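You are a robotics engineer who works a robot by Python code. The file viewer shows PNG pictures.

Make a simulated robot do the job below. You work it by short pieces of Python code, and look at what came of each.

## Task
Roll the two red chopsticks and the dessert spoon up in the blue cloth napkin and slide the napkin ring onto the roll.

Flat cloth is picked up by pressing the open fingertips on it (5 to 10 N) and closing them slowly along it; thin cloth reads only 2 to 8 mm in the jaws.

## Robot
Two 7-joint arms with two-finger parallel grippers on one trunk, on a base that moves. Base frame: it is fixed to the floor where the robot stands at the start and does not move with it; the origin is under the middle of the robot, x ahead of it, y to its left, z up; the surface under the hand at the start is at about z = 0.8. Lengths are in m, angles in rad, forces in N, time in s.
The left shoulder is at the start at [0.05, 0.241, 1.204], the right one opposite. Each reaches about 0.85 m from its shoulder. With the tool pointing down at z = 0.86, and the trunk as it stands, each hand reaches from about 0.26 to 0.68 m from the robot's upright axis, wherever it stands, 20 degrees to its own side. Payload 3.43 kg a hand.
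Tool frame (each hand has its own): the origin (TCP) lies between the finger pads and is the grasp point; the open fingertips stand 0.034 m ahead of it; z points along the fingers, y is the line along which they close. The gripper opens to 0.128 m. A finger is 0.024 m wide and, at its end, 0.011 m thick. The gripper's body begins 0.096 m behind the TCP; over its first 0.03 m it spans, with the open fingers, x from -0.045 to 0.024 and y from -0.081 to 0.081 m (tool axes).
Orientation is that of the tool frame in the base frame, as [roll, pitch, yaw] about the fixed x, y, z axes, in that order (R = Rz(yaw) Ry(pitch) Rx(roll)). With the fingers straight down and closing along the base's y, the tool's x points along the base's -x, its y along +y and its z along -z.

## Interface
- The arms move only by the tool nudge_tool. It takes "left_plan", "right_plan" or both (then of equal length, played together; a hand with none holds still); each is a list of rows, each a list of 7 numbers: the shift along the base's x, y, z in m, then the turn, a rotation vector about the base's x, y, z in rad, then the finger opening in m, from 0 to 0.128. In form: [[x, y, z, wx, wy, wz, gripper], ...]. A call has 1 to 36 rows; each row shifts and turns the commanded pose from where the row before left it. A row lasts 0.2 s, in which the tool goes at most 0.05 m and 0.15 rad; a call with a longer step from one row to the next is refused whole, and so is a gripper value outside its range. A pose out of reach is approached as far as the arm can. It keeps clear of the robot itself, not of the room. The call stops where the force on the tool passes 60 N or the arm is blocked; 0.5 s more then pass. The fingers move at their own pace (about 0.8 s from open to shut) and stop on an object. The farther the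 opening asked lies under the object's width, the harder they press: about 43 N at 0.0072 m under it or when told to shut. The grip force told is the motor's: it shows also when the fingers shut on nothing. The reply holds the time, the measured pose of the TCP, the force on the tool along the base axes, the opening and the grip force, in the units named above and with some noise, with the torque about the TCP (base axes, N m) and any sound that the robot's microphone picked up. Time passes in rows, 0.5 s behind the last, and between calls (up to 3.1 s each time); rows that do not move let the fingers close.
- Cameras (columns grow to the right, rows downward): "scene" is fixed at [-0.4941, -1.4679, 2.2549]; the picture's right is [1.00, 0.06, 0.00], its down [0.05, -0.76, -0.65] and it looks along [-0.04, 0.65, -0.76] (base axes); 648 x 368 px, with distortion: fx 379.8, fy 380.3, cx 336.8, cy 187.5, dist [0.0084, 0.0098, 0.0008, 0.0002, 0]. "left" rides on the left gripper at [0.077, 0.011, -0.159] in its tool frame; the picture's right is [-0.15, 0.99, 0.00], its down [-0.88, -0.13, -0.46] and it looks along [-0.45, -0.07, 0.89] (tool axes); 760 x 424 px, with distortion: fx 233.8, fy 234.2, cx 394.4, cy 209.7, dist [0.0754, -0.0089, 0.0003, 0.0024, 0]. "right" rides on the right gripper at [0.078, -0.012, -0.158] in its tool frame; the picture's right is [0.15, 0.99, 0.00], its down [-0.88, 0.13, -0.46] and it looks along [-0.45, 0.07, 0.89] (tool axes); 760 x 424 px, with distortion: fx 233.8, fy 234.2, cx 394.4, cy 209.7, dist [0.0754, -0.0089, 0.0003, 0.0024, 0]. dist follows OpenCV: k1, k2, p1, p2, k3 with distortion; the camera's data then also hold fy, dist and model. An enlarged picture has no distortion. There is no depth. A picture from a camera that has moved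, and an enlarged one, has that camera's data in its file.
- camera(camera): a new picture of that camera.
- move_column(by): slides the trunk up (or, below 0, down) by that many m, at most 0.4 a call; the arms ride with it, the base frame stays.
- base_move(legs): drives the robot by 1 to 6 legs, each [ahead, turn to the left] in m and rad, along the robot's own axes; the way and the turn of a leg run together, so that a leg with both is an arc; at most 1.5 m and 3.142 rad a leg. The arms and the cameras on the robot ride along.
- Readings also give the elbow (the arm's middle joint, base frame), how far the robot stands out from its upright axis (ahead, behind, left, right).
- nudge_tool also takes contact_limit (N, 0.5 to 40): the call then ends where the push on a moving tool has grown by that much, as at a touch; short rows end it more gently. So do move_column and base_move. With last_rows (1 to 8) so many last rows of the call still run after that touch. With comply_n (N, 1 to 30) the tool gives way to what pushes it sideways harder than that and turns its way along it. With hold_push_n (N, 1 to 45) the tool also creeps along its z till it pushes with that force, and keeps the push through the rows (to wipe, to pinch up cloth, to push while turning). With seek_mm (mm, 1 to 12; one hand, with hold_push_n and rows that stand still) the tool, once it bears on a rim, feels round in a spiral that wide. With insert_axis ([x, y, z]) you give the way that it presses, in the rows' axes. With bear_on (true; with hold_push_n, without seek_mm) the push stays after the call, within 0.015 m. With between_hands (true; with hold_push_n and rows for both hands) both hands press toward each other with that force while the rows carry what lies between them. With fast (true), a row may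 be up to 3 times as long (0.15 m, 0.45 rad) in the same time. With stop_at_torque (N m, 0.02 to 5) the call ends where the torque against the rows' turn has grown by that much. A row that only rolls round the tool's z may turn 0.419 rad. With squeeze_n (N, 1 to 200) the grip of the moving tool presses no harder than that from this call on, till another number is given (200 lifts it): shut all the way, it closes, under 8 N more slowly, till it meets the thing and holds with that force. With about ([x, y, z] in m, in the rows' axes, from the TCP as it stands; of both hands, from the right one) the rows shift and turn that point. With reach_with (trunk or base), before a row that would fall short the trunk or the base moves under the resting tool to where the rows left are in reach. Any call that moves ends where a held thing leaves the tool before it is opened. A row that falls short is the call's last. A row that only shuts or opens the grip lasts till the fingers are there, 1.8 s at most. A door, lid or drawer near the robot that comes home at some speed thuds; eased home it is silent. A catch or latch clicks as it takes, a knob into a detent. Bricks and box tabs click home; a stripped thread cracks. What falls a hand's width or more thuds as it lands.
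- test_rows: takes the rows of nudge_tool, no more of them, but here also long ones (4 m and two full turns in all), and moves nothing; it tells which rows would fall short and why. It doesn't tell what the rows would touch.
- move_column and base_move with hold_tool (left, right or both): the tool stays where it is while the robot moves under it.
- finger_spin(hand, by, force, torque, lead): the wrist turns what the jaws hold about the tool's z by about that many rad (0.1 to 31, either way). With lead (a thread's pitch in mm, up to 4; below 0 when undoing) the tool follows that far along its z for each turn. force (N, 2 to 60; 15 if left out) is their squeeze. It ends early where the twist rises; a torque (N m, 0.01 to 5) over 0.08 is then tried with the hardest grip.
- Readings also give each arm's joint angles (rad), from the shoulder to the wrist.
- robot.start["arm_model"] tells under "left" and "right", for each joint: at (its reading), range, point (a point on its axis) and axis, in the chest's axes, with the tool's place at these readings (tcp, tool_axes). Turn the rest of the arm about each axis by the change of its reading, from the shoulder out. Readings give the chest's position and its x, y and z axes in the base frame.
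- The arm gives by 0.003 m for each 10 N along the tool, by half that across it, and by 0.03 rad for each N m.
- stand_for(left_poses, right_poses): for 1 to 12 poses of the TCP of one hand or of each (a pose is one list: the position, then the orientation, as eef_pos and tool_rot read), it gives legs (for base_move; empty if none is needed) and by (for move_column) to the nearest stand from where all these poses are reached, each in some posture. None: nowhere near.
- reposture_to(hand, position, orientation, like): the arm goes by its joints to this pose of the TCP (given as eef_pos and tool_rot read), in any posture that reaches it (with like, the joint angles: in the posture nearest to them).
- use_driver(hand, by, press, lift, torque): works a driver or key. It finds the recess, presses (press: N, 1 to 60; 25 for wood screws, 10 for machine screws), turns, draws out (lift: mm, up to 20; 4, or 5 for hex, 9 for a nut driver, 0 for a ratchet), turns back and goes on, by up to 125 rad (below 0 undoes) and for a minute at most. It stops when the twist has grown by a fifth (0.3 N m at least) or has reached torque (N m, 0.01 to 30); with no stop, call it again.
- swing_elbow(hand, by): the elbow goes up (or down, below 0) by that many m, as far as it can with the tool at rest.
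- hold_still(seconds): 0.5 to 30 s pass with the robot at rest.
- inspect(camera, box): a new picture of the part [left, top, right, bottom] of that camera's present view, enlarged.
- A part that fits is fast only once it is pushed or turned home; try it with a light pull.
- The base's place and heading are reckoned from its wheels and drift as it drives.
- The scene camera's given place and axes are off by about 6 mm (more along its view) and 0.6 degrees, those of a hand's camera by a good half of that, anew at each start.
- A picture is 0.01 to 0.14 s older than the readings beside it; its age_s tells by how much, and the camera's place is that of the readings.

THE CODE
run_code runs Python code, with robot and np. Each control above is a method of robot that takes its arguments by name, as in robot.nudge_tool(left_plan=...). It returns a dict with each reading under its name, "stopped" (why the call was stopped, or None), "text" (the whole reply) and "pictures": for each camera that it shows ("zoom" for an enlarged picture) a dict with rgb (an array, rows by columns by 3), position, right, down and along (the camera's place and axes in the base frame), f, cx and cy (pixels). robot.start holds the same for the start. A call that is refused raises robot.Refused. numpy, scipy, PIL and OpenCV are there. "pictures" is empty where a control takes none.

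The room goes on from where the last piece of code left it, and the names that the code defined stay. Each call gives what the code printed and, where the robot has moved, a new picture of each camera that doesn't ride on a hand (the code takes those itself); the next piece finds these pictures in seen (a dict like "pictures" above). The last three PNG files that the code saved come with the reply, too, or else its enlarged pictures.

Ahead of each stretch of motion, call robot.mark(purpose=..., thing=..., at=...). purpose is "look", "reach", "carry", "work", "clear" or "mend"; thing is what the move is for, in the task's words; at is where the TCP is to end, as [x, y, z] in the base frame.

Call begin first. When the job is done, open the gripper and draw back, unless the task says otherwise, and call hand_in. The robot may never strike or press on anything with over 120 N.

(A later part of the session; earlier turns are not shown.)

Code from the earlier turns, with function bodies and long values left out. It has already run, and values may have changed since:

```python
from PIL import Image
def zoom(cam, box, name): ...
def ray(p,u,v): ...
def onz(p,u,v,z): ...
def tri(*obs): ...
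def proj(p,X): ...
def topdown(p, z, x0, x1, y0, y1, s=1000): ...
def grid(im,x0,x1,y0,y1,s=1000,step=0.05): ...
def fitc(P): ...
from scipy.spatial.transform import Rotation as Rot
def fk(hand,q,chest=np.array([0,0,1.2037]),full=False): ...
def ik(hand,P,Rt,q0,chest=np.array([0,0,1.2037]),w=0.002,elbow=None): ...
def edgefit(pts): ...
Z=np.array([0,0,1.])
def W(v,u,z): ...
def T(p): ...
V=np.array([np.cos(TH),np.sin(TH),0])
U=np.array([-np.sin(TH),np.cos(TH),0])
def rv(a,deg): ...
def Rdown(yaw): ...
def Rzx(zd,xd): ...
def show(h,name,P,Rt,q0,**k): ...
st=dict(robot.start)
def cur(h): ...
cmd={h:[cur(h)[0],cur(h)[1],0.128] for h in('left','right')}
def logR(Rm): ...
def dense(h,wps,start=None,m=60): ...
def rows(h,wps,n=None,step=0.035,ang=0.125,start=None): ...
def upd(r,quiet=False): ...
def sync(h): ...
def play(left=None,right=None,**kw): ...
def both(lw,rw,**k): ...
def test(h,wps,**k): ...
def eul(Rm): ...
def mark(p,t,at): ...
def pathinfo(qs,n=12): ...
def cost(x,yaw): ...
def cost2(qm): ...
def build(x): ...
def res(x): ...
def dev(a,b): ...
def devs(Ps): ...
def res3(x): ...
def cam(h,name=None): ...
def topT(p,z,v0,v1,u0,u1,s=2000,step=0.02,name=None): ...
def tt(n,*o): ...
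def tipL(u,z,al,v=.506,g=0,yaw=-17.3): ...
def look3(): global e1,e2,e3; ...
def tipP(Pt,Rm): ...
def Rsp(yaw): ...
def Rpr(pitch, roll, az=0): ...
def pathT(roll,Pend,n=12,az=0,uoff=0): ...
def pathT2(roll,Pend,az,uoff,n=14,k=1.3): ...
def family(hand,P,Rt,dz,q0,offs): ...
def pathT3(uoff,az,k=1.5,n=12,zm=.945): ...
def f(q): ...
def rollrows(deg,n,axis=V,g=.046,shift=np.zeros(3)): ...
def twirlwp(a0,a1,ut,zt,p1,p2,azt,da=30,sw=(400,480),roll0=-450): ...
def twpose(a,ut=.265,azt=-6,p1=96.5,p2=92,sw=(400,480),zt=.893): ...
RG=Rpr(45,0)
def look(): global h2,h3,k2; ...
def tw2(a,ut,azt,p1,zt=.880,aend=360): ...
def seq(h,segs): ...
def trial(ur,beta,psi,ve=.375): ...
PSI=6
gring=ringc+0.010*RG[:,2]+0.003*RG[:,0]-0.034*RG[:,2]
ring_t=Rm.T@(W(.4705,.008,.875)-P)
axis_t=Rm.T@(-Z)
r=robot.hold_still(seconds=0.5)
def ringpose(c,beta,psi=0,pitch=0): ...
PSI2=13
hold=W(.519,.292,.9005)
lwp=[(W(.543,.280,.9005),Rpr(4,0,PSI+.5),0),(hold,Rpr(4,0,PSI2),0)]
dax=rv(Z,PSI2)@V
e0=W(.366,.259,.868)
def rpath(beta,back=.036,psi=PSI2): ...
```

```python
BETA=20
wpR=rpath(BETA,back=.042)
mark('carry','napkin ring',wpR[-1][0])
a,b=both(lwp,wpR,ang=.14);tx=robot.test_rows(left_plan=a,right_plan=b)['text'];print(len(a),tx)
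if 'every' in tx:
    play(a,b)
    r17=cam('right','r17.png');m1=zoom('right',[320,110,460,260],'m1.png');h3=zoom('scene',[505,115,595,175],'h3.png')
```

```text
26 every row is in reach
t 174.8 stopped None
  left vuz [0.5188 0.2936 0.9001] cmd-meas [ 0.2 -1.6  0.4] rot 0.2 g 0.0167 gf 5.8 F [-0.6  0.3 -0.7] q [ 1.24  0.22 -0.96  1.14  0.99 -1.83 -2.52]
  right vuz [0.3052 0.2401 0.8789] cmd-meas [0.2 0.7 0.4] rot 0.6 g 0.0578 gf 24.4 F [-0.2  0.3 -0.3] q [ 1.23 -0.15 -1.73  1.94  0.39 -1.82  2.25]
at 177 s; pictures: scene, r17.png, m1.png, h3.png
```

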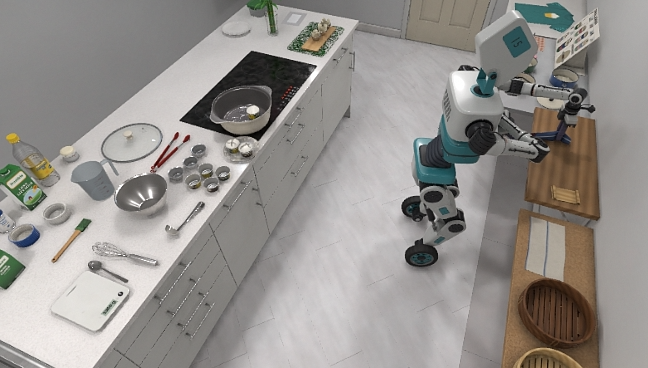

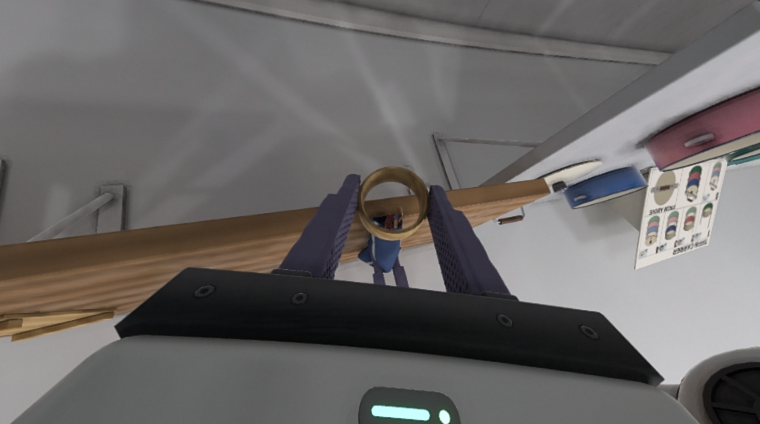

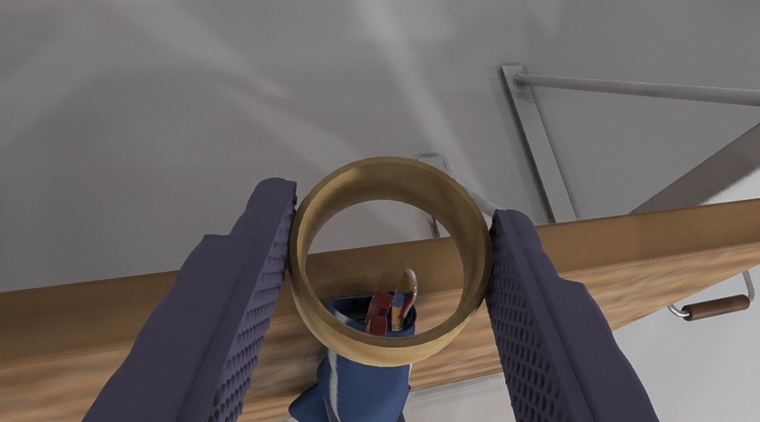

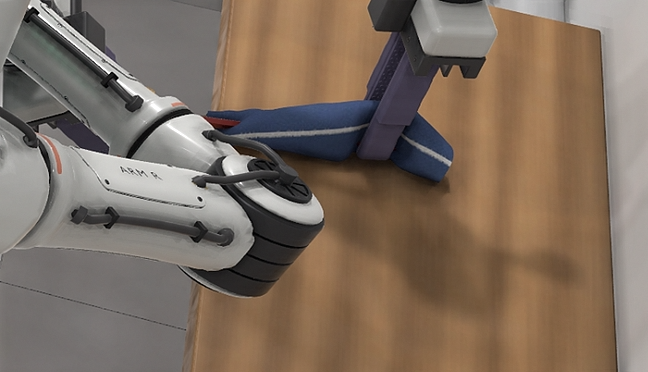

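```python
def upright(p,name):
    up=np.array([Z@p['right'],Z@p['down']]);ang=np.degrees(np.arctan2(up[0],-up[1]))
    Image.fromarray(p['rgb']).rotate(ang,resample=Image.BICUBIC,expand=True).save(name)
m2=zoom('right',[355,190,425,270],'m2.png');upright(m2,'m2u.png')
h5=zoom('scene',[525,125,565,148],'h5.png')
Image.fromarray(m2['rgb']).save('m2.png')
```

```text
at 182 s; pictures: m2u.png, h5.png, m2.png
```

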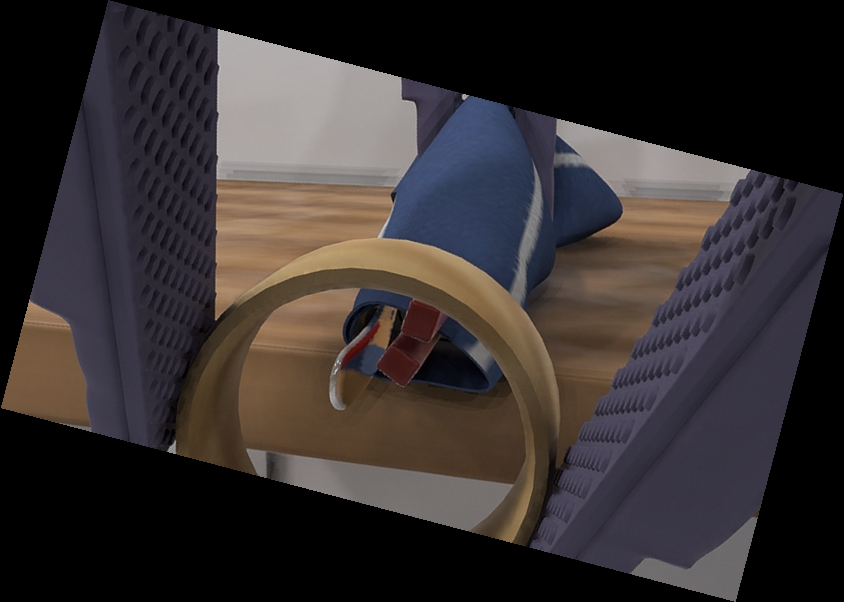

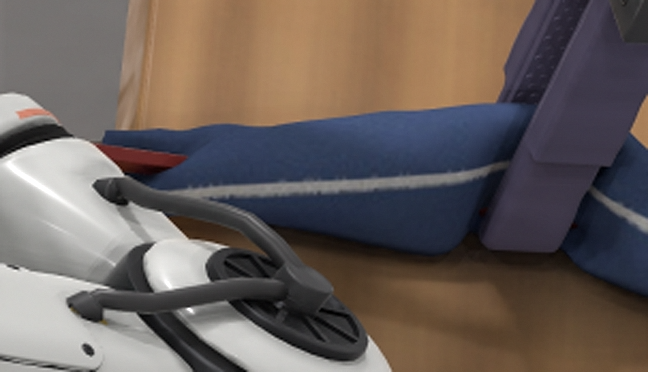

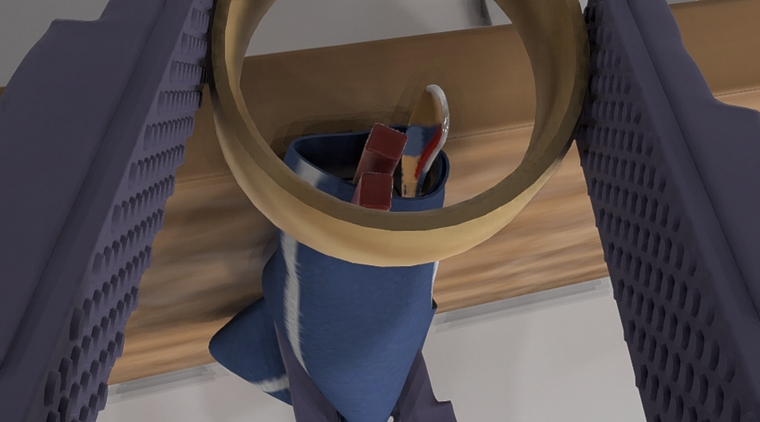

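```python
def onplane(p,u,v,P0,n):
    o,d=ray(p,u,v);return o+d*(((P0-o)@n)/(d@n))
P,Rm,g=cur('right');rc=P+Rm@ring_t;ax=Rm@axis_t;print('ring',T(rc),T(ax))
# near rim of the ring seen by the camera
pts=[(302,250),(316,200),(390,157),(462,192),(492,255),(465,318),(390,347),(318,308)]
Xs=np.array([onplane(m1,u,v,rc-ax*.014,ax) for u,v in [(289,250),(318,187),(390,157),(462,188),(492,255),(465,318),(390,347),(318,312)]])
c=Xs.mean(0);print('rim centre',T(c),np.linalg.norm(Xs-c,axis=1))
for n,(u,v),vv in (('cloth L',(449,170),.376),('cloth R',(285,150),.378),('cloth top',(400,205),.377),('cloth bottom',(350,134),.377),('upper chop',(376,191),.365),('lower chop',(386,142),.365),('handle tip',(440,110),.364)):
    print(n,T(onplane(m2,u,v,W(vv,0,0),V)))
print('table edge',T(onz(m2,240,172,.861)),T(onz(m2,520,133,.861)))
print('widest right',T(onz(m2,262,280,.87)),'left',T(onz(m2,436,290,.875)))
```

```text
ring [0.3248 0.2488 0.8675] [ 0.9749  0.2224 -0.0049]
rim centre [0.3116 0.2438 0.8713] [0.0281 0.0276 0.0287 0.0286 0.0285 0.0277 0.0275 0.0269]
cloth L [0.376  0.2751 0.8753]
cloth R [0.378  0.2429 0.8653]
cloth top [0.377  0.2632 0.8805]
cloth bottom [0.377  0.2566 0.8643]
upper chop [0.365  0.2545 0.8796]
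lower chop [0.365  0.2589 0.8704]
handle tip [0.364  0.2712 0.866 ]
table edge [0.4051 0.2401 0.861 ] [0.4099 0.311  0.861 ]
widest right [0.4917 0.2621 0.87  ] left [0.5484 0.336  0.875 ]
at 182 s; pictures: none, as the robot has not moved
```

```python
c0=cmd['right'][0]+cmd['right'][1]@ring_t
def rp(s,dz,beta,du=0): return (*ringpose(c0+dax*s+[0,0,dz]+U*du,beta,PSI2),0)
mark('work','napkin ring',rp(.14,.025,8)[0])
wp=[rp(.03,.001,19),rp(.05,.004,17),rp(.057,.010,14),rp(.058,.018,11),rp(.060,.025,8)]
rw=rows('right',wp,step=.008,ang=.05);tx=robot.test_rows(right_plan=rw)['text'];print(len(rw),tx)
if 'every' in tx:
    play(right=rw,contact_limit=4)
    m2=zoom('right',[345,150,440,260],'m2.png');upright(m2,'m2u.png');h5=zoom('scene',[520,120,575,152],'h5.png')
```

```text
10 every row is in reach
t 185.6 stopped None
  left vuz [0.5189 0.2938 0.9003] cmd-meas [ 0.1 -1.8  0.2] rot 0.2 g 0.0167 gf 6.8 F [-0.3  0.3  1.1] q [ 1.24  0.22 -0.97  1.13  0.99 -1.83 -2.52]
  right vuz [0.3629 0.257  0.9051] cmd-meas [ 0.5 -0.3 -0.2] rot 0.6 g 0.0578 gf 24.2 F [ 0.8 -0.1 -0.8] q [ 1.34 -0.18 -1.64  1.74  0.58 -1.8   1.98]
at 186 s; pictures: scene, m2.png, m2u.png, h5.png
```

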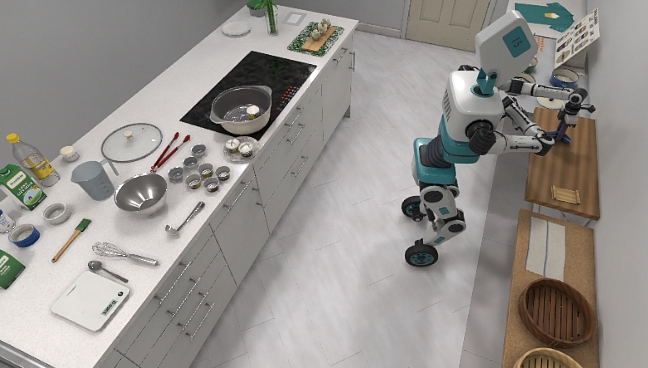

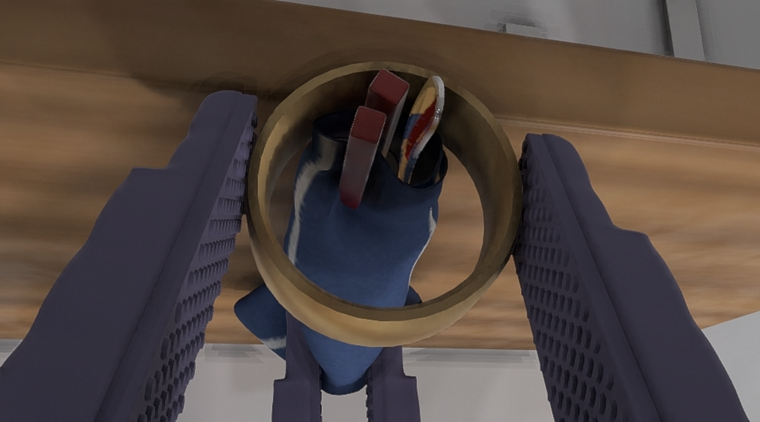

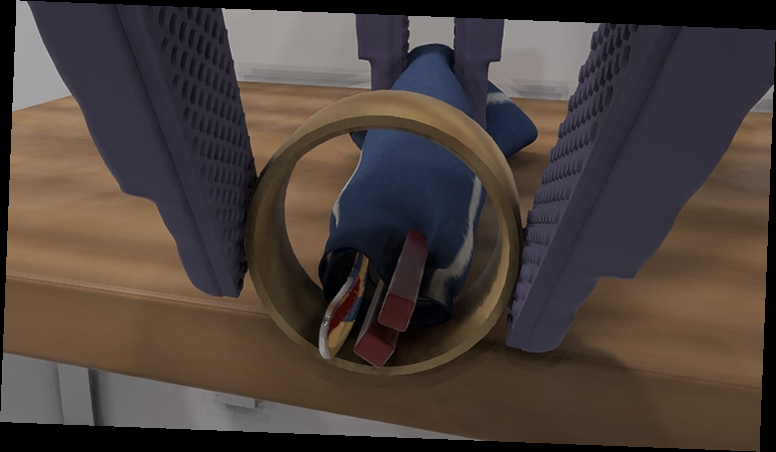

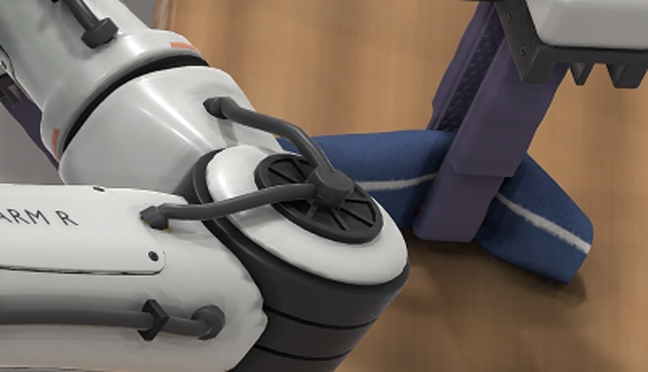

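```python
wp=[rp(.085,.0255,5),rp(.110,.0255,3)]
rw=rows('right',wp,step=.008,ang=.05);tx=robot.test_rows(right_plan=rw)['text'];print(len(rw),tx)
if 'every' in tx:
    play(right=rw,contact_limit=3.5)
    m2=zoom('right',[345,130,440,260],'m2.png');upright(m2,'m2u.png');n1=zoom('left',[310,50,480,280],'n1.png')
```

```text
7 every row is in reach
t 188.2 stopped None
  left vuz [0.5208 0.2942 0.9013] cmd-meas [-1.8 -2.2 -0.8] rot 0.2 g 0.0167 gf 6.6 F [-0.1  0.6  2.7] q [ 1.25  0.22 -0.96  1.14  0.99 -1.83 -2.52]
  right vuz [0.4123 0.2678 0.9051] cmd-meas [-0.5  1.1  0.4] rot 0.4 g 0.0578 gf 24.5 F [-0.   0.3 -1.8] q [ 1.39 -0.17 -1.64  1.58  0.62 -1.71  1.84]
at 190 s; pictures: scene, m2.png, m2u.png, n1.png
```

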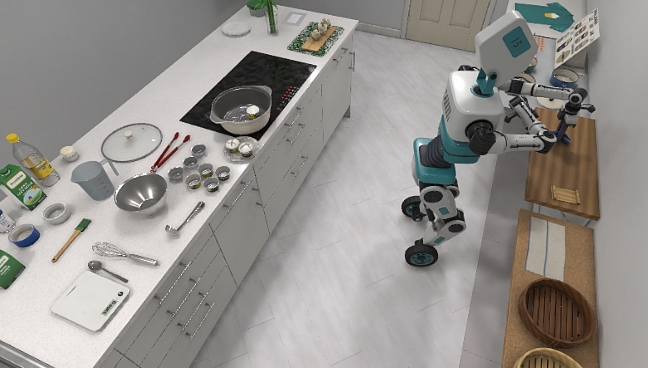

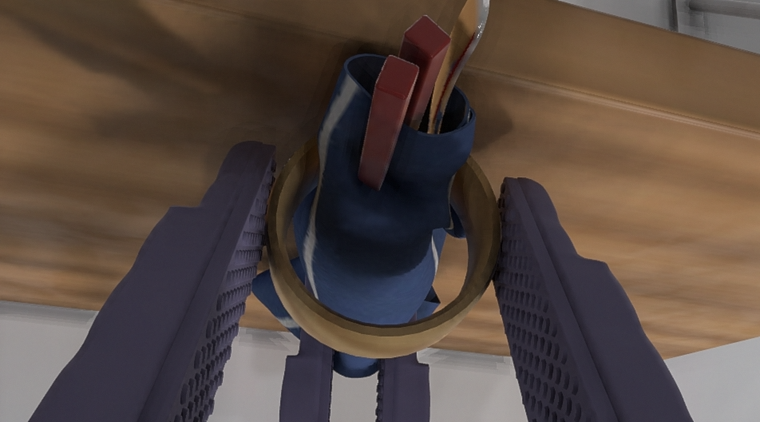

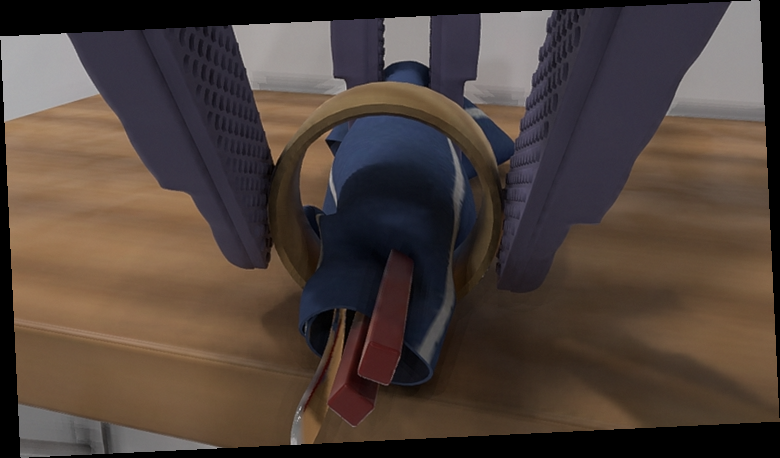

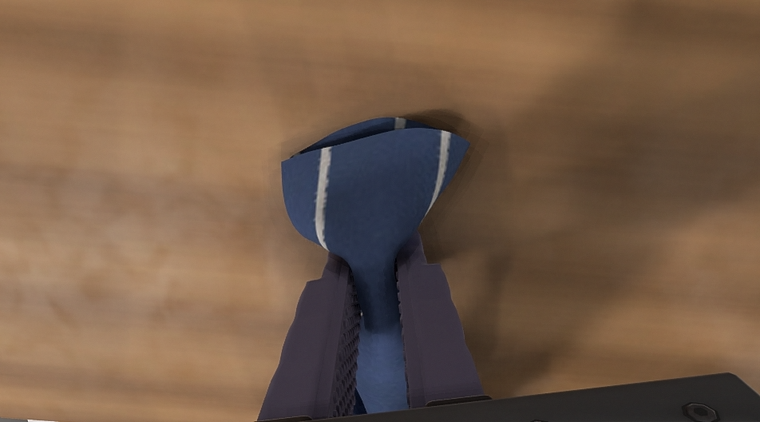

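```python
Pl,Rl,_=cmd['left']
play(left=rows('left',[(Pl+[0,0,.010],Rl,0)],step=.005))
wp=[rp(.128,.0258,1,.001),rp(.145,.026,0,.002)]
rw=rows('right',wp,step=.007,ang=.05);tx=robot.test_rows(right_plan=rw)['text'];print(len(rw),tx)
if 'every' in tx:
    play(right=rw,contact_limit=3.5)
    m2=zoom('right',[345,100,440,260],'m2.png');upright(m2,'m2u.png');n1=zoom('left',[310,50,480,280],'n1.png')
```

```text
t 194.8 stopped None
  left vuz [0.5195 0.2936 0.9107] cmd-meas [-0.5 -1.6 -0.2] rot 0.2 g 0.0163 gf 5.8 F [ 0.5 -0.2 -0.5] q [ 1.3   0.24 -1.04  1.14  1.07 -1.8  -2.49]
  right vuz [0.4121 0.2677 0.9055] cmd-meas [-0.3  1.3  0. ] rot 0.3 g 0.0578 gf 24.4 F [-0.7 -0.  -0.2] q [ 1.39 -0.17 -1.64  1.58  0.62 -1.71  1.84]
6 every row is in reach
t 197.4 stopped None
  left vuz [0.5194 0.2937 0.9102] cmd-meas [-0.4 -1.7  0.3] rot 0.1 g 0.016 gf 7.6 F [ 0.6  0.6 -0.2] q [ 1.3   0.24 -1.04  1.14  1.07 -1.8  -2.49]
  right vuz [0.4461 0.2797 0.9058] cmd-meas [-0.3 -0.2  0.2] rot 0.3 g 0.0578 gf 24.6 F [ 0.3 -0.4  0.3] q [ 1.4  -0.2  -1.63  1.42  0.64 -1.65  1.73]
at 199 s; pictures: scene, m2.png, m2u.png, n1.png
```

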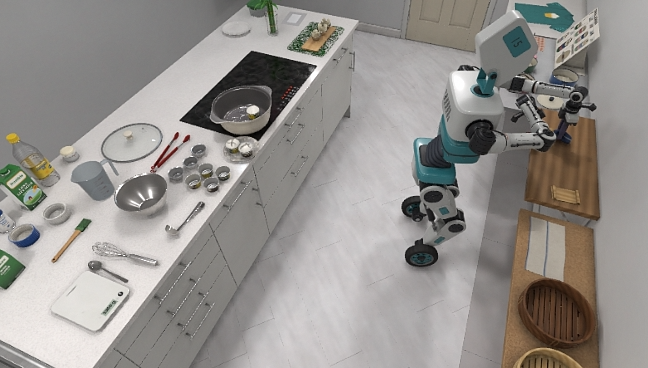

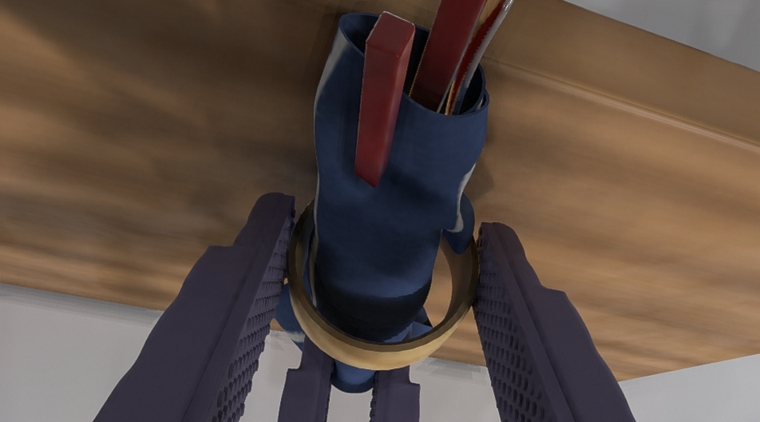

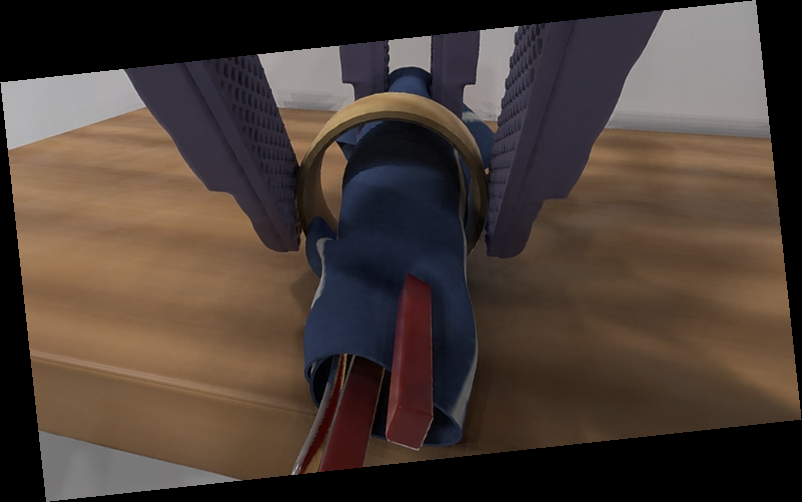

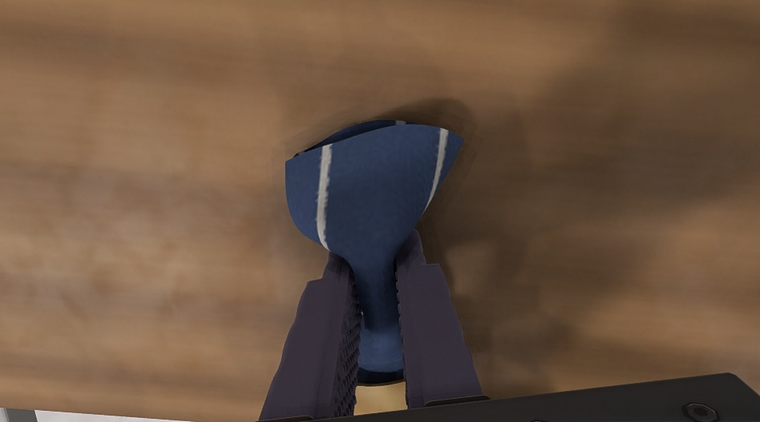

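```python
Pl,Rl,_=cmd['left'];Pr_,Rr_,_=cmd['right']
sh=dax*0.036
mark('carry','napkin roll',Pr_+sh+dax*.011)
lw=[(Pl+[0,0,.007]+sh*.15,Rl,0),(Pl+[0,0,.008]+sh*.7,Rl,0),(Pl+sh+[0,0,-.002],Rl,0)]
rw_=[(Pr_+[0,0,.007]+sh*.15+dax*.003,Rr_,0),(Pr_+[0,0,.008]+sh*.7+dax*.009,Rr_,0),(Pr_+sh+dax*.011+[0,0,-.001],Rr_,0)]
a,b=rows('left',lw,n=8),rows('right',rw_,n=8);tx=robot.test_rows(left_plan=a,right_plan=b)['text'];print(tx)
if 'every' in tx:
    play(a,b,contact_limit=5)
    m2=zoom('right',[345,60,440,260],'m2.png');upright(m2,'m2u.png');n1=zoom('left',[310,50,480,280],'n1.png')
```

```text
every row is in reach
t 201.5 stopped None
  left vuz [0.5531 0.3014 0.9087] cmd-meas [ 1.  -1.3 -0.2] rot 0.2 g 0.0159 gf 7.2 F [ 0.4  0.3 -0.4] q [ 1.36  0.14 -1.05  0.87  1.05 -1.73 -2.62]
  right vuz [0.4926 0.2895 0.9061] cmd-meas [-1.   0.5 -1.1] rot 0.3 g 0.0578 gf 24.3 F [0.2 1.1 0.3] q [ 1.4  -0.2  -1.61  1.28  0.63 -1.54  1.62]
at 202 s; pictures: scene, m2.png, m2u.png, n1.png
```

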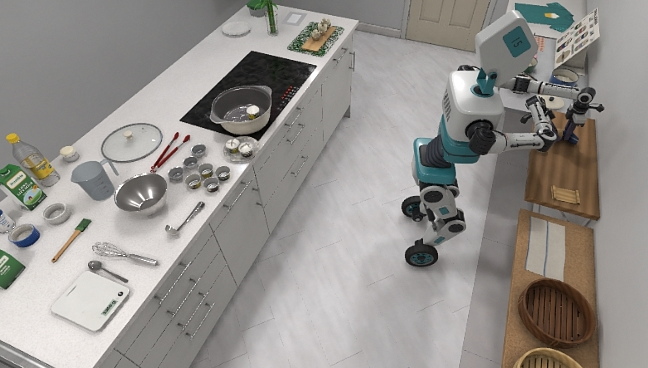

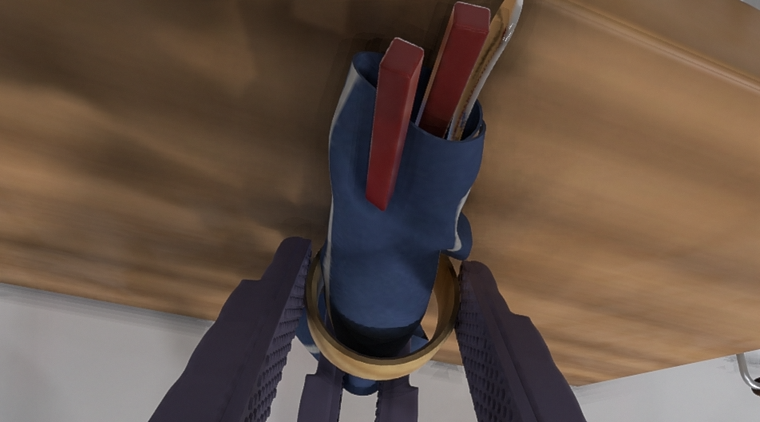

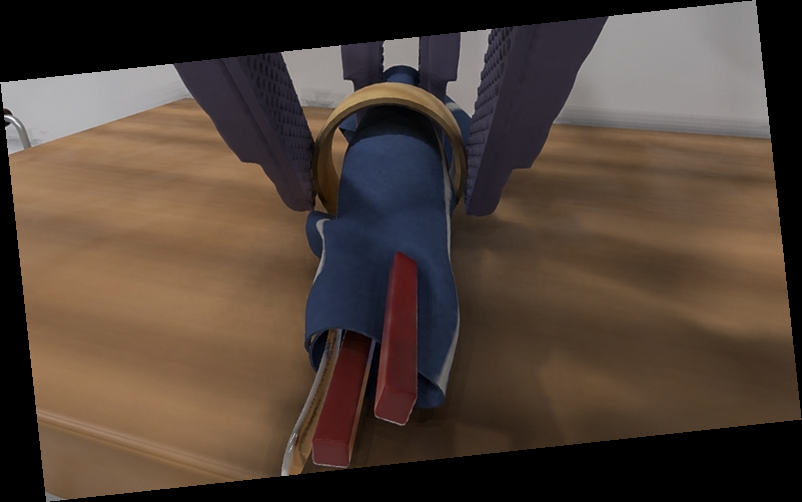

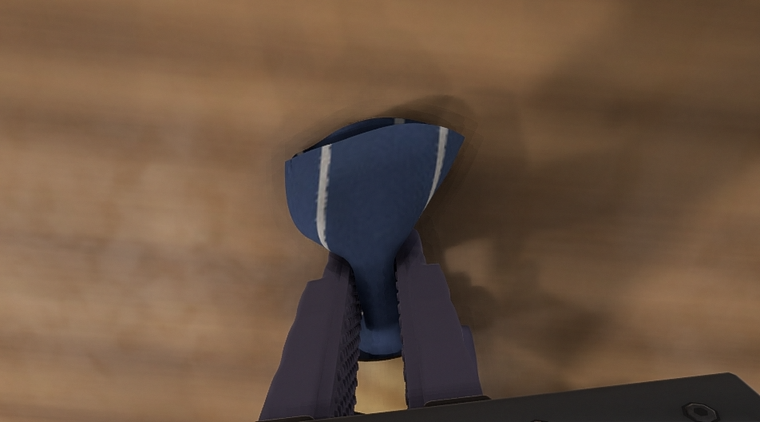

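```python
mA=m2
play(right=[[0,0,-.0015,0,0,0,0]]*3,left=[[0,0,-.0012,0,0,0,0]]*3,contact_limit=2.5)
mA=zoom('right',[345,60,440,260],'mA.png')
Pr_,Rr_,_=cmd['right']
mark('clear','napkin ring',Pr_-Rr_[:,2]*.05)
play(right=[[0,0,0,0,0,0,.076]])
mB=zoom('right',[345,60,440,260],'mB.png')
```

```text
t 202.8 stopped stopped in row 3 (right hand): the force on the tool changed by as much as was asked; the commanded pose now lies on the row's line, as far along as the tool got
  left vuz [0.5536 0.3031 0.9053] cmd-meas [ 0.5 -3.  -0.4] rot 0.1 g 0.0159 gf 7.3 F [-0.4 -0.6 -0.2] q [ 1.36  0.14 -1.05  0.87  1.04 -1.73 -2.62]
  right vuz [0.4921 0.2901 0.9026] cmd-meas [-0.5 -0.1 -2.1] rot 0.3 g 0.0578 gf 23.8 F [-0.3 -1.   0.8] q [ 1.41 -0.2  -1.62  1.27  0.64 -1.53  1.63]
clock: 202.8
left_eef_pos: [0.6215, 0.1096, 0.9053]
left_tool_rot: [-3.14, -0.07, -0.098]
left_force: [-0.6, -0.4, -0.2]
left_ft_torque: [-0.02, -0.03, 0.01]
left_gripper_width: 0.0159
left_gripper_force: 7.3
left_joint angles: [1.356, 0.138, -1.051, 0.871, 1.045, -1.728, -2.625]
left_elbow: [0.3541, 0.2693, 1.0837]
right_eef_pos: [0.5591, 0.117, 0.9026]
right_tool_rot: [3.139, 0.785, 3.035]
right_force: [-0.6, -0.9, 0.8]
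right_ft_torque: [0.02, 0.0, -0.02]
right_gripper_width: 0.0578
right_gripper_force: 23.8
right_joint angles: [1.41, -0.197, -1.625, 1.274, 0.642, -1.534, 1.628]
right_elbow:
t 203.8 stopped None
  left vuz [0.5535 0.3033 0.9053] cmd-meas [ 0.1 -0.2  0. ] rot 0.0 g 0.0159 gf 7.2 F [-0.4  0.1  0. ] q [ 1.36  0.14 -1.05  0.87  1.04 -1.73 -2.62]
  right vuz [0.4921 0.2901 0.9025] cmd-meas [0.  0.  0.1] rot 0.0 g 0.0757 gf 0.1 F [ 0.7 -0.4 -0.7] q [ 1.41 -0.2  -1.62  1.27  0.64 -1.53  1.63]
at 204 s; pictures: scene, mA.png, mB.png
```

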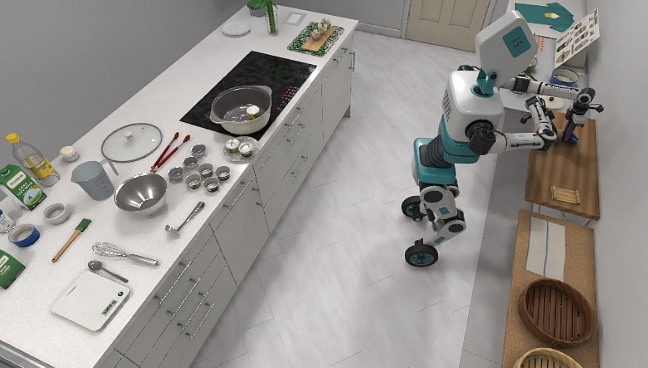

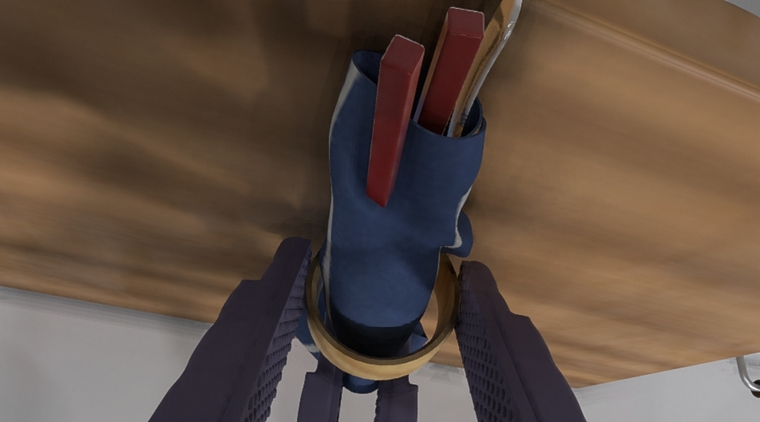

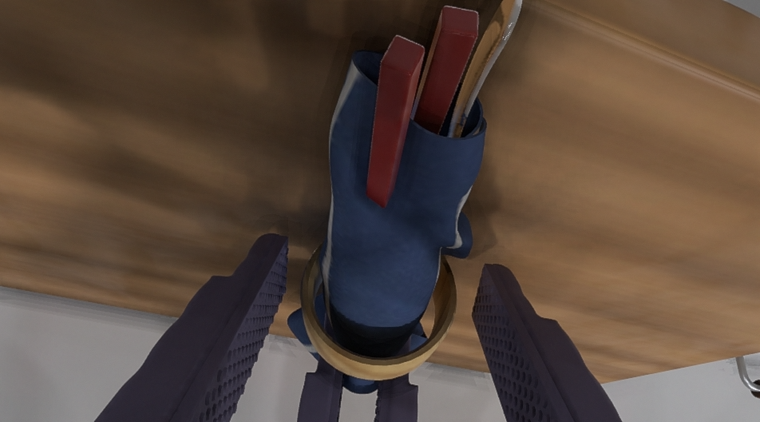

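```python
def Rpush(pitch,beta,psi=PSI2): return rv(Z,psi)@rv(V,beta)@Rpr(pitch,180)
print(np.degrees(np.linalg.norm(logR(Rpush(45,0)@cmd['right'][1].T))))
Rp_=Rpush(4,18)
tipS=W(.385,.252,.925)
mark('mend','red chopsticks',tipP(tipS,Rp_))
wp=[(Pr_-Rr_[:,2]*.045,Rr_,.07),(W(.42,.268,.965),Rpush(28,8),.03),(tipP(tipS,Rp_),Rp_,.001)]
rw=rows('right',wp,step=.03,ang=.12);tx=robot.test_rows(right_plan=rw)['text'];print(len(rw),tx)
if 'every' in tx:
    play(right=rw,squeeze_n=15)
    r18=cam('right','r18.png');mC=zoom('right',[330,100,460,270],'mC.png');h5=zoom('scene',[525,115,590,155],'h5.png')
```

```text
0.3208390994989445
9 every row is in reach
t 206.2 stopped None
  left vuz [0.5536 0.3032 0.9051] cmd-meas [-0.1 -0.1  0.2] rot 0.0 g 0.0159 gf 6.8 F [0.2 0.3 0.8] q [ 1.35  0.14 -1.05  0.87  1.04 -1.73 -2.63]
  right vuz [0.3864 0.2425 0.9572] cmd-meas [-1.3 -1.2  0.1] rot 0.4 g 0.0457 gf 0.3 F [-0.  -0.2 -1.2] q [ 1.29  0.04 -1.13  1.56  1.22 -1.66  1.49]
at 209 s; pictures: scene, r18.png, mC.png, h5.png
```

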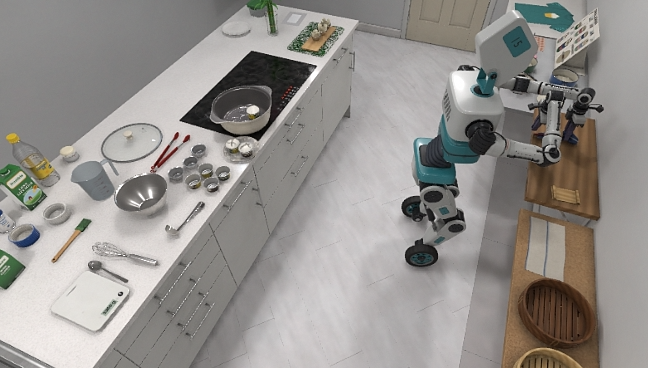

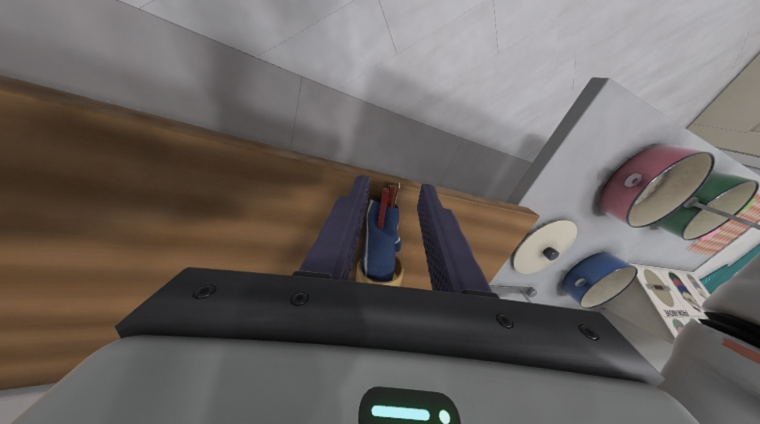

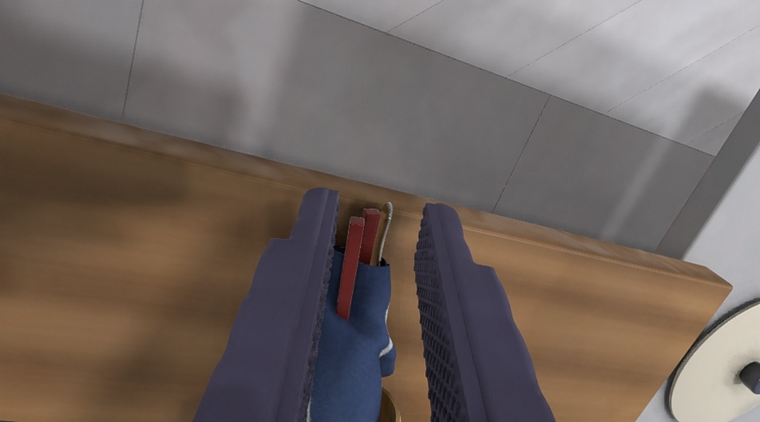

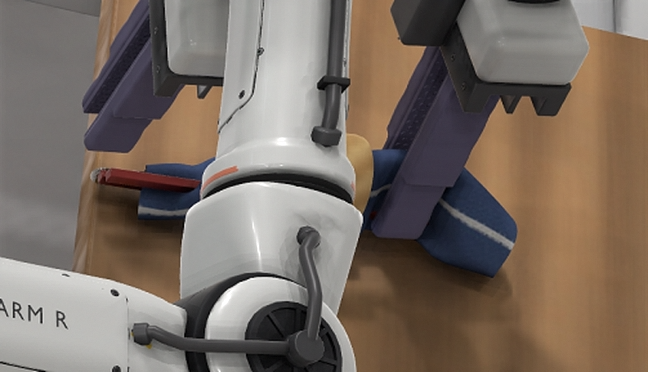

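```python
mD=zoom('right',[360,170,420,250],'mD.png')
A_end=tt('stray end top',(mB,402,68),(mC,356,224))
A_in=tt('entry',(mB,378,206),(mC,343,318))
tt('other end top',(mB,458,33),(mC,371,214));tt('handle tip',(mB,520,-3),(mC,388,204))
tt('cloth edge top',(mB,445,138),(mC,372,266));tt('cloth edge left',(mB,486,120),(mC,389,265))
print(np.linalg.norm(A_in-A_end),T((A_in-A_end)/np.linalg.norm(A_in-A_end)))
```

```text
stray end top [0.4065 0.2621 0.8839] [0.0003, 0.0003]
entry [0.4535 0.2725 0.8865] [0.0001, 0.0001]
other end top [0.4056 0.2729 0.8713] [0.0003, 0.0003]
handle tip [0.4051 0.287  0.8553] [0.0004, 0.0004]
cloth edge top [0.4284 0.2807 0.878 ] [0.0002, 0.0002]
cloth edge left [0.4324 0.2948 0.8655] [0.0008, 0.0008]
0.04816262468027647 [0.9749 0.2162 0.0532]
at 209 s; pictures: mD.png
```

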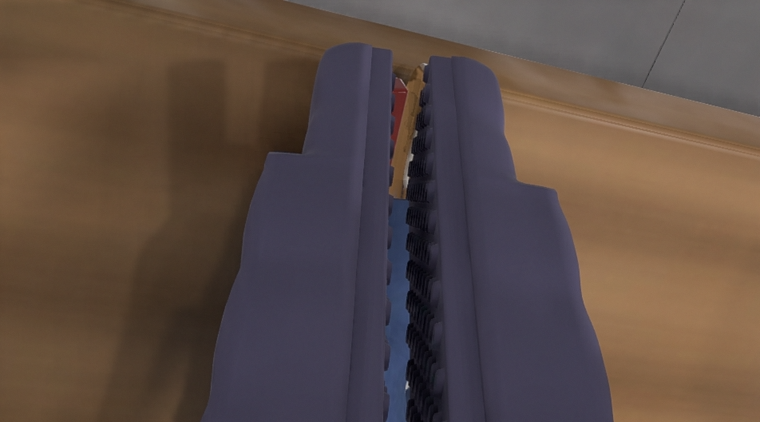

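```python
rim_true=rc-ax*.014
err=c-rim_true
eb=np.array([err@m1['right'],err@m1['down']]);print('bias right,down',eb)
def fixR(p):
    q=dict(p);q['position']=p['position']-p['right']*eb[0]-p['down']*eb[1];return q
A_end=tt('stray end top',(fixR(mB),402,68),(fixR(mC),356,224))
A_in=tt('entry',(fixR(mB),378,206),(fixR(mC),343,318))
tt('other end top',(fixR(mB),458,33),(fixR(mC),371,214))
tt('cloth edge top',(fixR(mB),445,138),(fixR(mC),372,266));tt('cloth edge left',(fixR(mB),486,120),(fixR(mC),389,265))
print('table edge',T(onz(fixR(mC),120,128,.861)),T(onz(fixR(mC),520,240,.861)),T(onz(fixR(mB),650,48,.861)))
print('size check',np.linalg.norm(onplane(fixR(mB),381,62,A_end,dax)-onplane(fixR(mB),412,70,A_end,dax)))
```

```text
bias right,down [-0.001   0.0039]
stray end top [0.4024 0.2617 0.8831] [0.0005, 0.0005]
entry [0.4501 0.2726 0.8841] [0.0004, 0.0004]
other end top [0.4011 0.272  0.8715] [0.0006, 0.0006]
cloth edge top [0.4244 0.2803 0.8767] [0.0002, 0.0002]
cloth edge left [0.4282 0.2939 0.8646] [0.0013, 0.0013]
table edge [0.3937 0.1665 0.861 ] [0.4016 0.3649 0.861 ] [0.3961 0.3147 0.861 ]
size check 0.005956897770523905
at 209 s; pictures: none, as the robot has not moved
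```

```python
dch=(A_in-A_end);dch[2]=0;dch/=np.linalg.norm(dch);psiC=np.degrees(np.arctan2(dch@U,dch@V));print(psiC)
Rp_=Rpush(2,10,psiC)
tipG=W(.4035,.2622,.8775)
mark('mend','red chopsticks',tipP(tipG,Rp_))
play(right=[[0,0,0,0,0,0,.022]],squeeze_n=200)
wp=[(tipP(tipG,Rp_)+[0,0,.02],Rp_,.022),(tipP(tipG,Rp_),Rp_,.022)]
rw=rows('right',wp,step=.01,ang=.06);tx=robot.test_rows(right_plan=rw)['text'];print(len(rw),tx)
if 'every' in tx:
    play(right=rw,contact_limit=3)
    mD=zoom('right',[350,150,435,260],'mD.png');h5=zoom('scene',[528,125,568,148],'h5.png')
```

```text
12.84275991757882
t 209.5 stopped None
  left vuz [0.5536 0.3031 0.9052] cmd-meas [-0.1 -0.   0.1] rot 0.0 g 0.0159 gf 7.3 F [0.9 0.5 0.3] q [ 1.36  0.14 -1.05  0.87  1.04 -1.73 -2.63]
  right vuz [0.3866 0.2427 0.9572] cmd-meas [-1.6 -1.4  0.1] rot 0.3 g 0.0222 gf 0.0 F [-0.3 -0.2  0.1] q [ 1.3   0.04 -1.13  1.56  1.22 -1.66  1.49]
6 every row is in reach
t 212.2 stopped None
  left vuz [0.5538 0.303  0.9054] cmd-meas [-0.2  0.  -0.1] rot 0.1 g 0.0159 gf 6.7 F [ 0.4  0.8 -0.1] q [ 1.35  0.14 -1.05  0.87  1.04 -1.72 -2.63]
  right vuz [0.4033 0.2571 0.9106] cmd-meas [ 0.4 -0.9  0.4] rot 0.4 g 0.0222 gf 0.1 F [ 1.  -0.6  0.2] q [ 1.31 -0.08 -1.23  1.29  1.21 -1.66  1.38]
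at 212 s; pictures: scene, mD.png, h5.png
```

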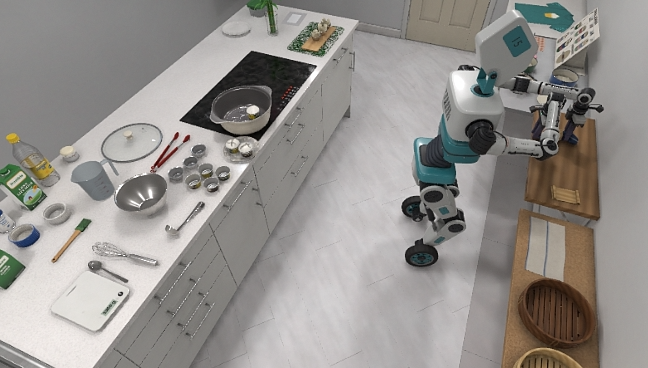

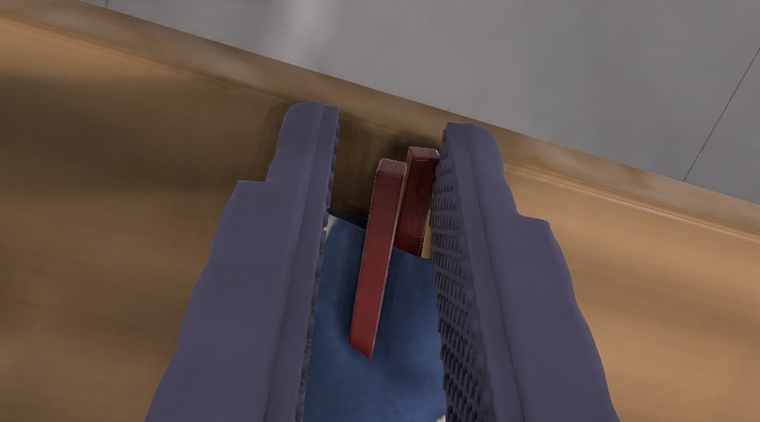

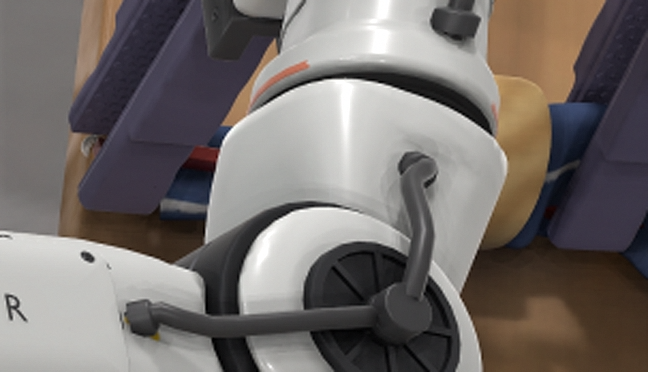

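```python
play(right=[[0,0,0,0,0,0,0]],squeeze_n=20)
mE=zoom('right',[350,150,435,260],'mE.png')
if 0.004<st['right_gripper_width']<0.009:
    rw=[[*map(float,dch*.003+[0,0,.0006]),0,0,0,0]]*5
    play(right=rw,contact_limit=7)
    mF=zoom('right',[350,150,435,260],'mF.png');n1=zoom('left',[310,50,480,280],'n1.png')
```

```text
t 214.2 stopped None
  left vuz [0.5536 0.3031 0.9051] cmd-meas [-0.1 -0.   0.2] rot 0.1 g 0.0159 gf 6.7 F [ 0.4 -0.8 -1.3] q [ 1.35  0.14 -1.05  0.87  1.04 -1.72 -2.62]
  right vuz [0.4035 0.2565 0.9113] cmd-meas [ 0.2 -0.3 -0.3] rot 0.2 g 0.005 gf 22.4 F [-0.5  0.2  0.2] q [ 1.31 -0.07 -1.23  1.3   1.21 -1.66  1.38]
t 216.7 stopped None
  left vuz [0.5557 0.3021 0.9071] cmd-meas [-2.1  1.  -1.8] rot 0.5 g 0.0159 gf 7.2 F [4.  0.5 1.1] q [ 1.35  0.14 -1.05  0.87  1.04 -1.72 -2.62]
  right vuz [0.4166 0.2607 0.9129] cmd-meas [ 1.7 -1.2  1.1] rot 0.7 g 0.005 gf 22.6 F [-3.7 -0.4 -0.8] q [ 1.32 -0.09 -1.22  1.22  1.22 -1.65  1.33]
at 218 s; pictures: scene, mE.png, mF.png, n1.png
```

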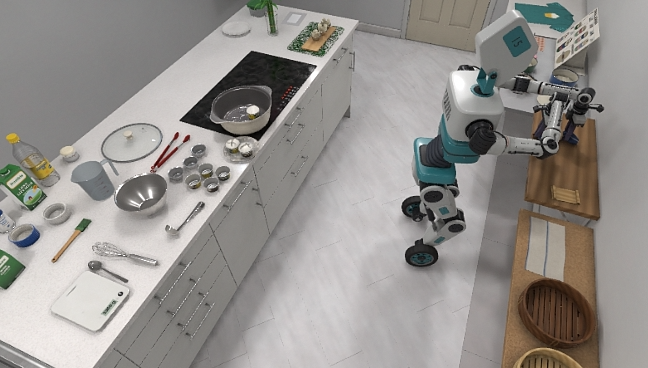

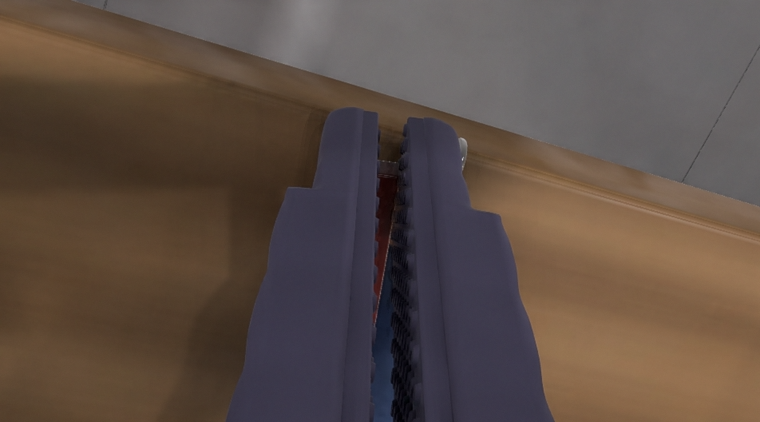

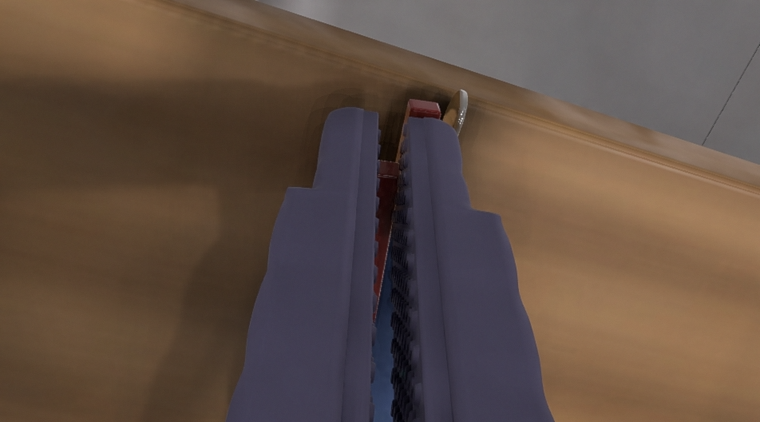

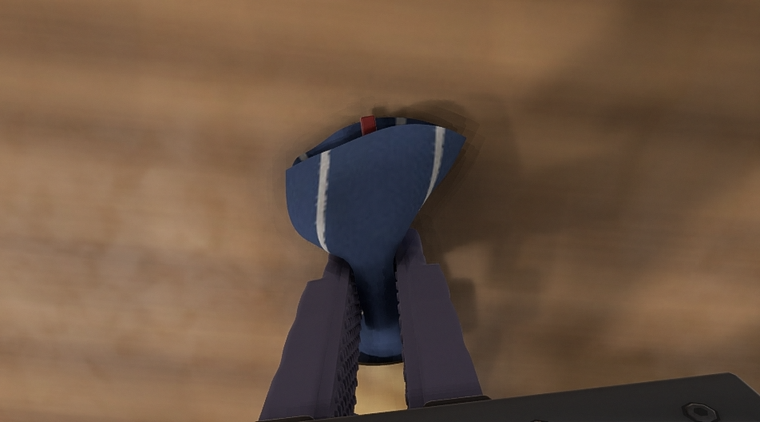

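```python
rw=[[*map(float,dch*.0034+[0,0,.0004]),0,0,0,0]]*5
play(right=rw,contact_limit=7)
play(right=[[0,0,0,0,0,0,.02]])
mF=zoom('right',[350,150,435,260],'mF.png');n1=zoom('left',[310,50,480,280],'n1.png');h5=zoom('scene',[528,120,590,155],'h5.png')
```

```text
t 223.3 stopped None
  left vuz [0.5556 0.3022 0.9071] cmd-meas [-2.1  0.9 -1.8] rot 0.5 g 0.016 gf 7.5 F [3.8 1.4 0.5] q [ 1.35  0.14 -1.05  0.87  1.04 -1.72 -2.62]
  right vuz [0.4345 0.2638 0.9155] cmd-meas [ 0.3 -0.6  0.5] rot 0.7 g 0.005 gf 22.6 F [-4.2 -1.1 -0.2] q [ 1.34 -0.1  -1.2   1.14  1.22 -1.64  1.27]
t 224.4 stopped None
  left vuz [0.5537 0.3004 0.9061] cmd-meas [-0.2  2.7 -0.8] rot 0.1 g 0.0158 gf 6.9 F [ 0.5  0.1 -1.3] q [ 1.35  0.14 -1.05  0.87  1.04 -1.73 -2.63]
  right vuz [0.4349 0.2647 0.9168] cmd-meas [-0.  -1.4 -0.8] rot 0.2 g 0.02 gf 0.1 F [0.8 0.5 0.3] q [ 1.35 -0.11 -1.2   1.14  1.22 -1.64  1.26]
at 226 s; pictures: scene, mF.png, n1.png, h5.png
```

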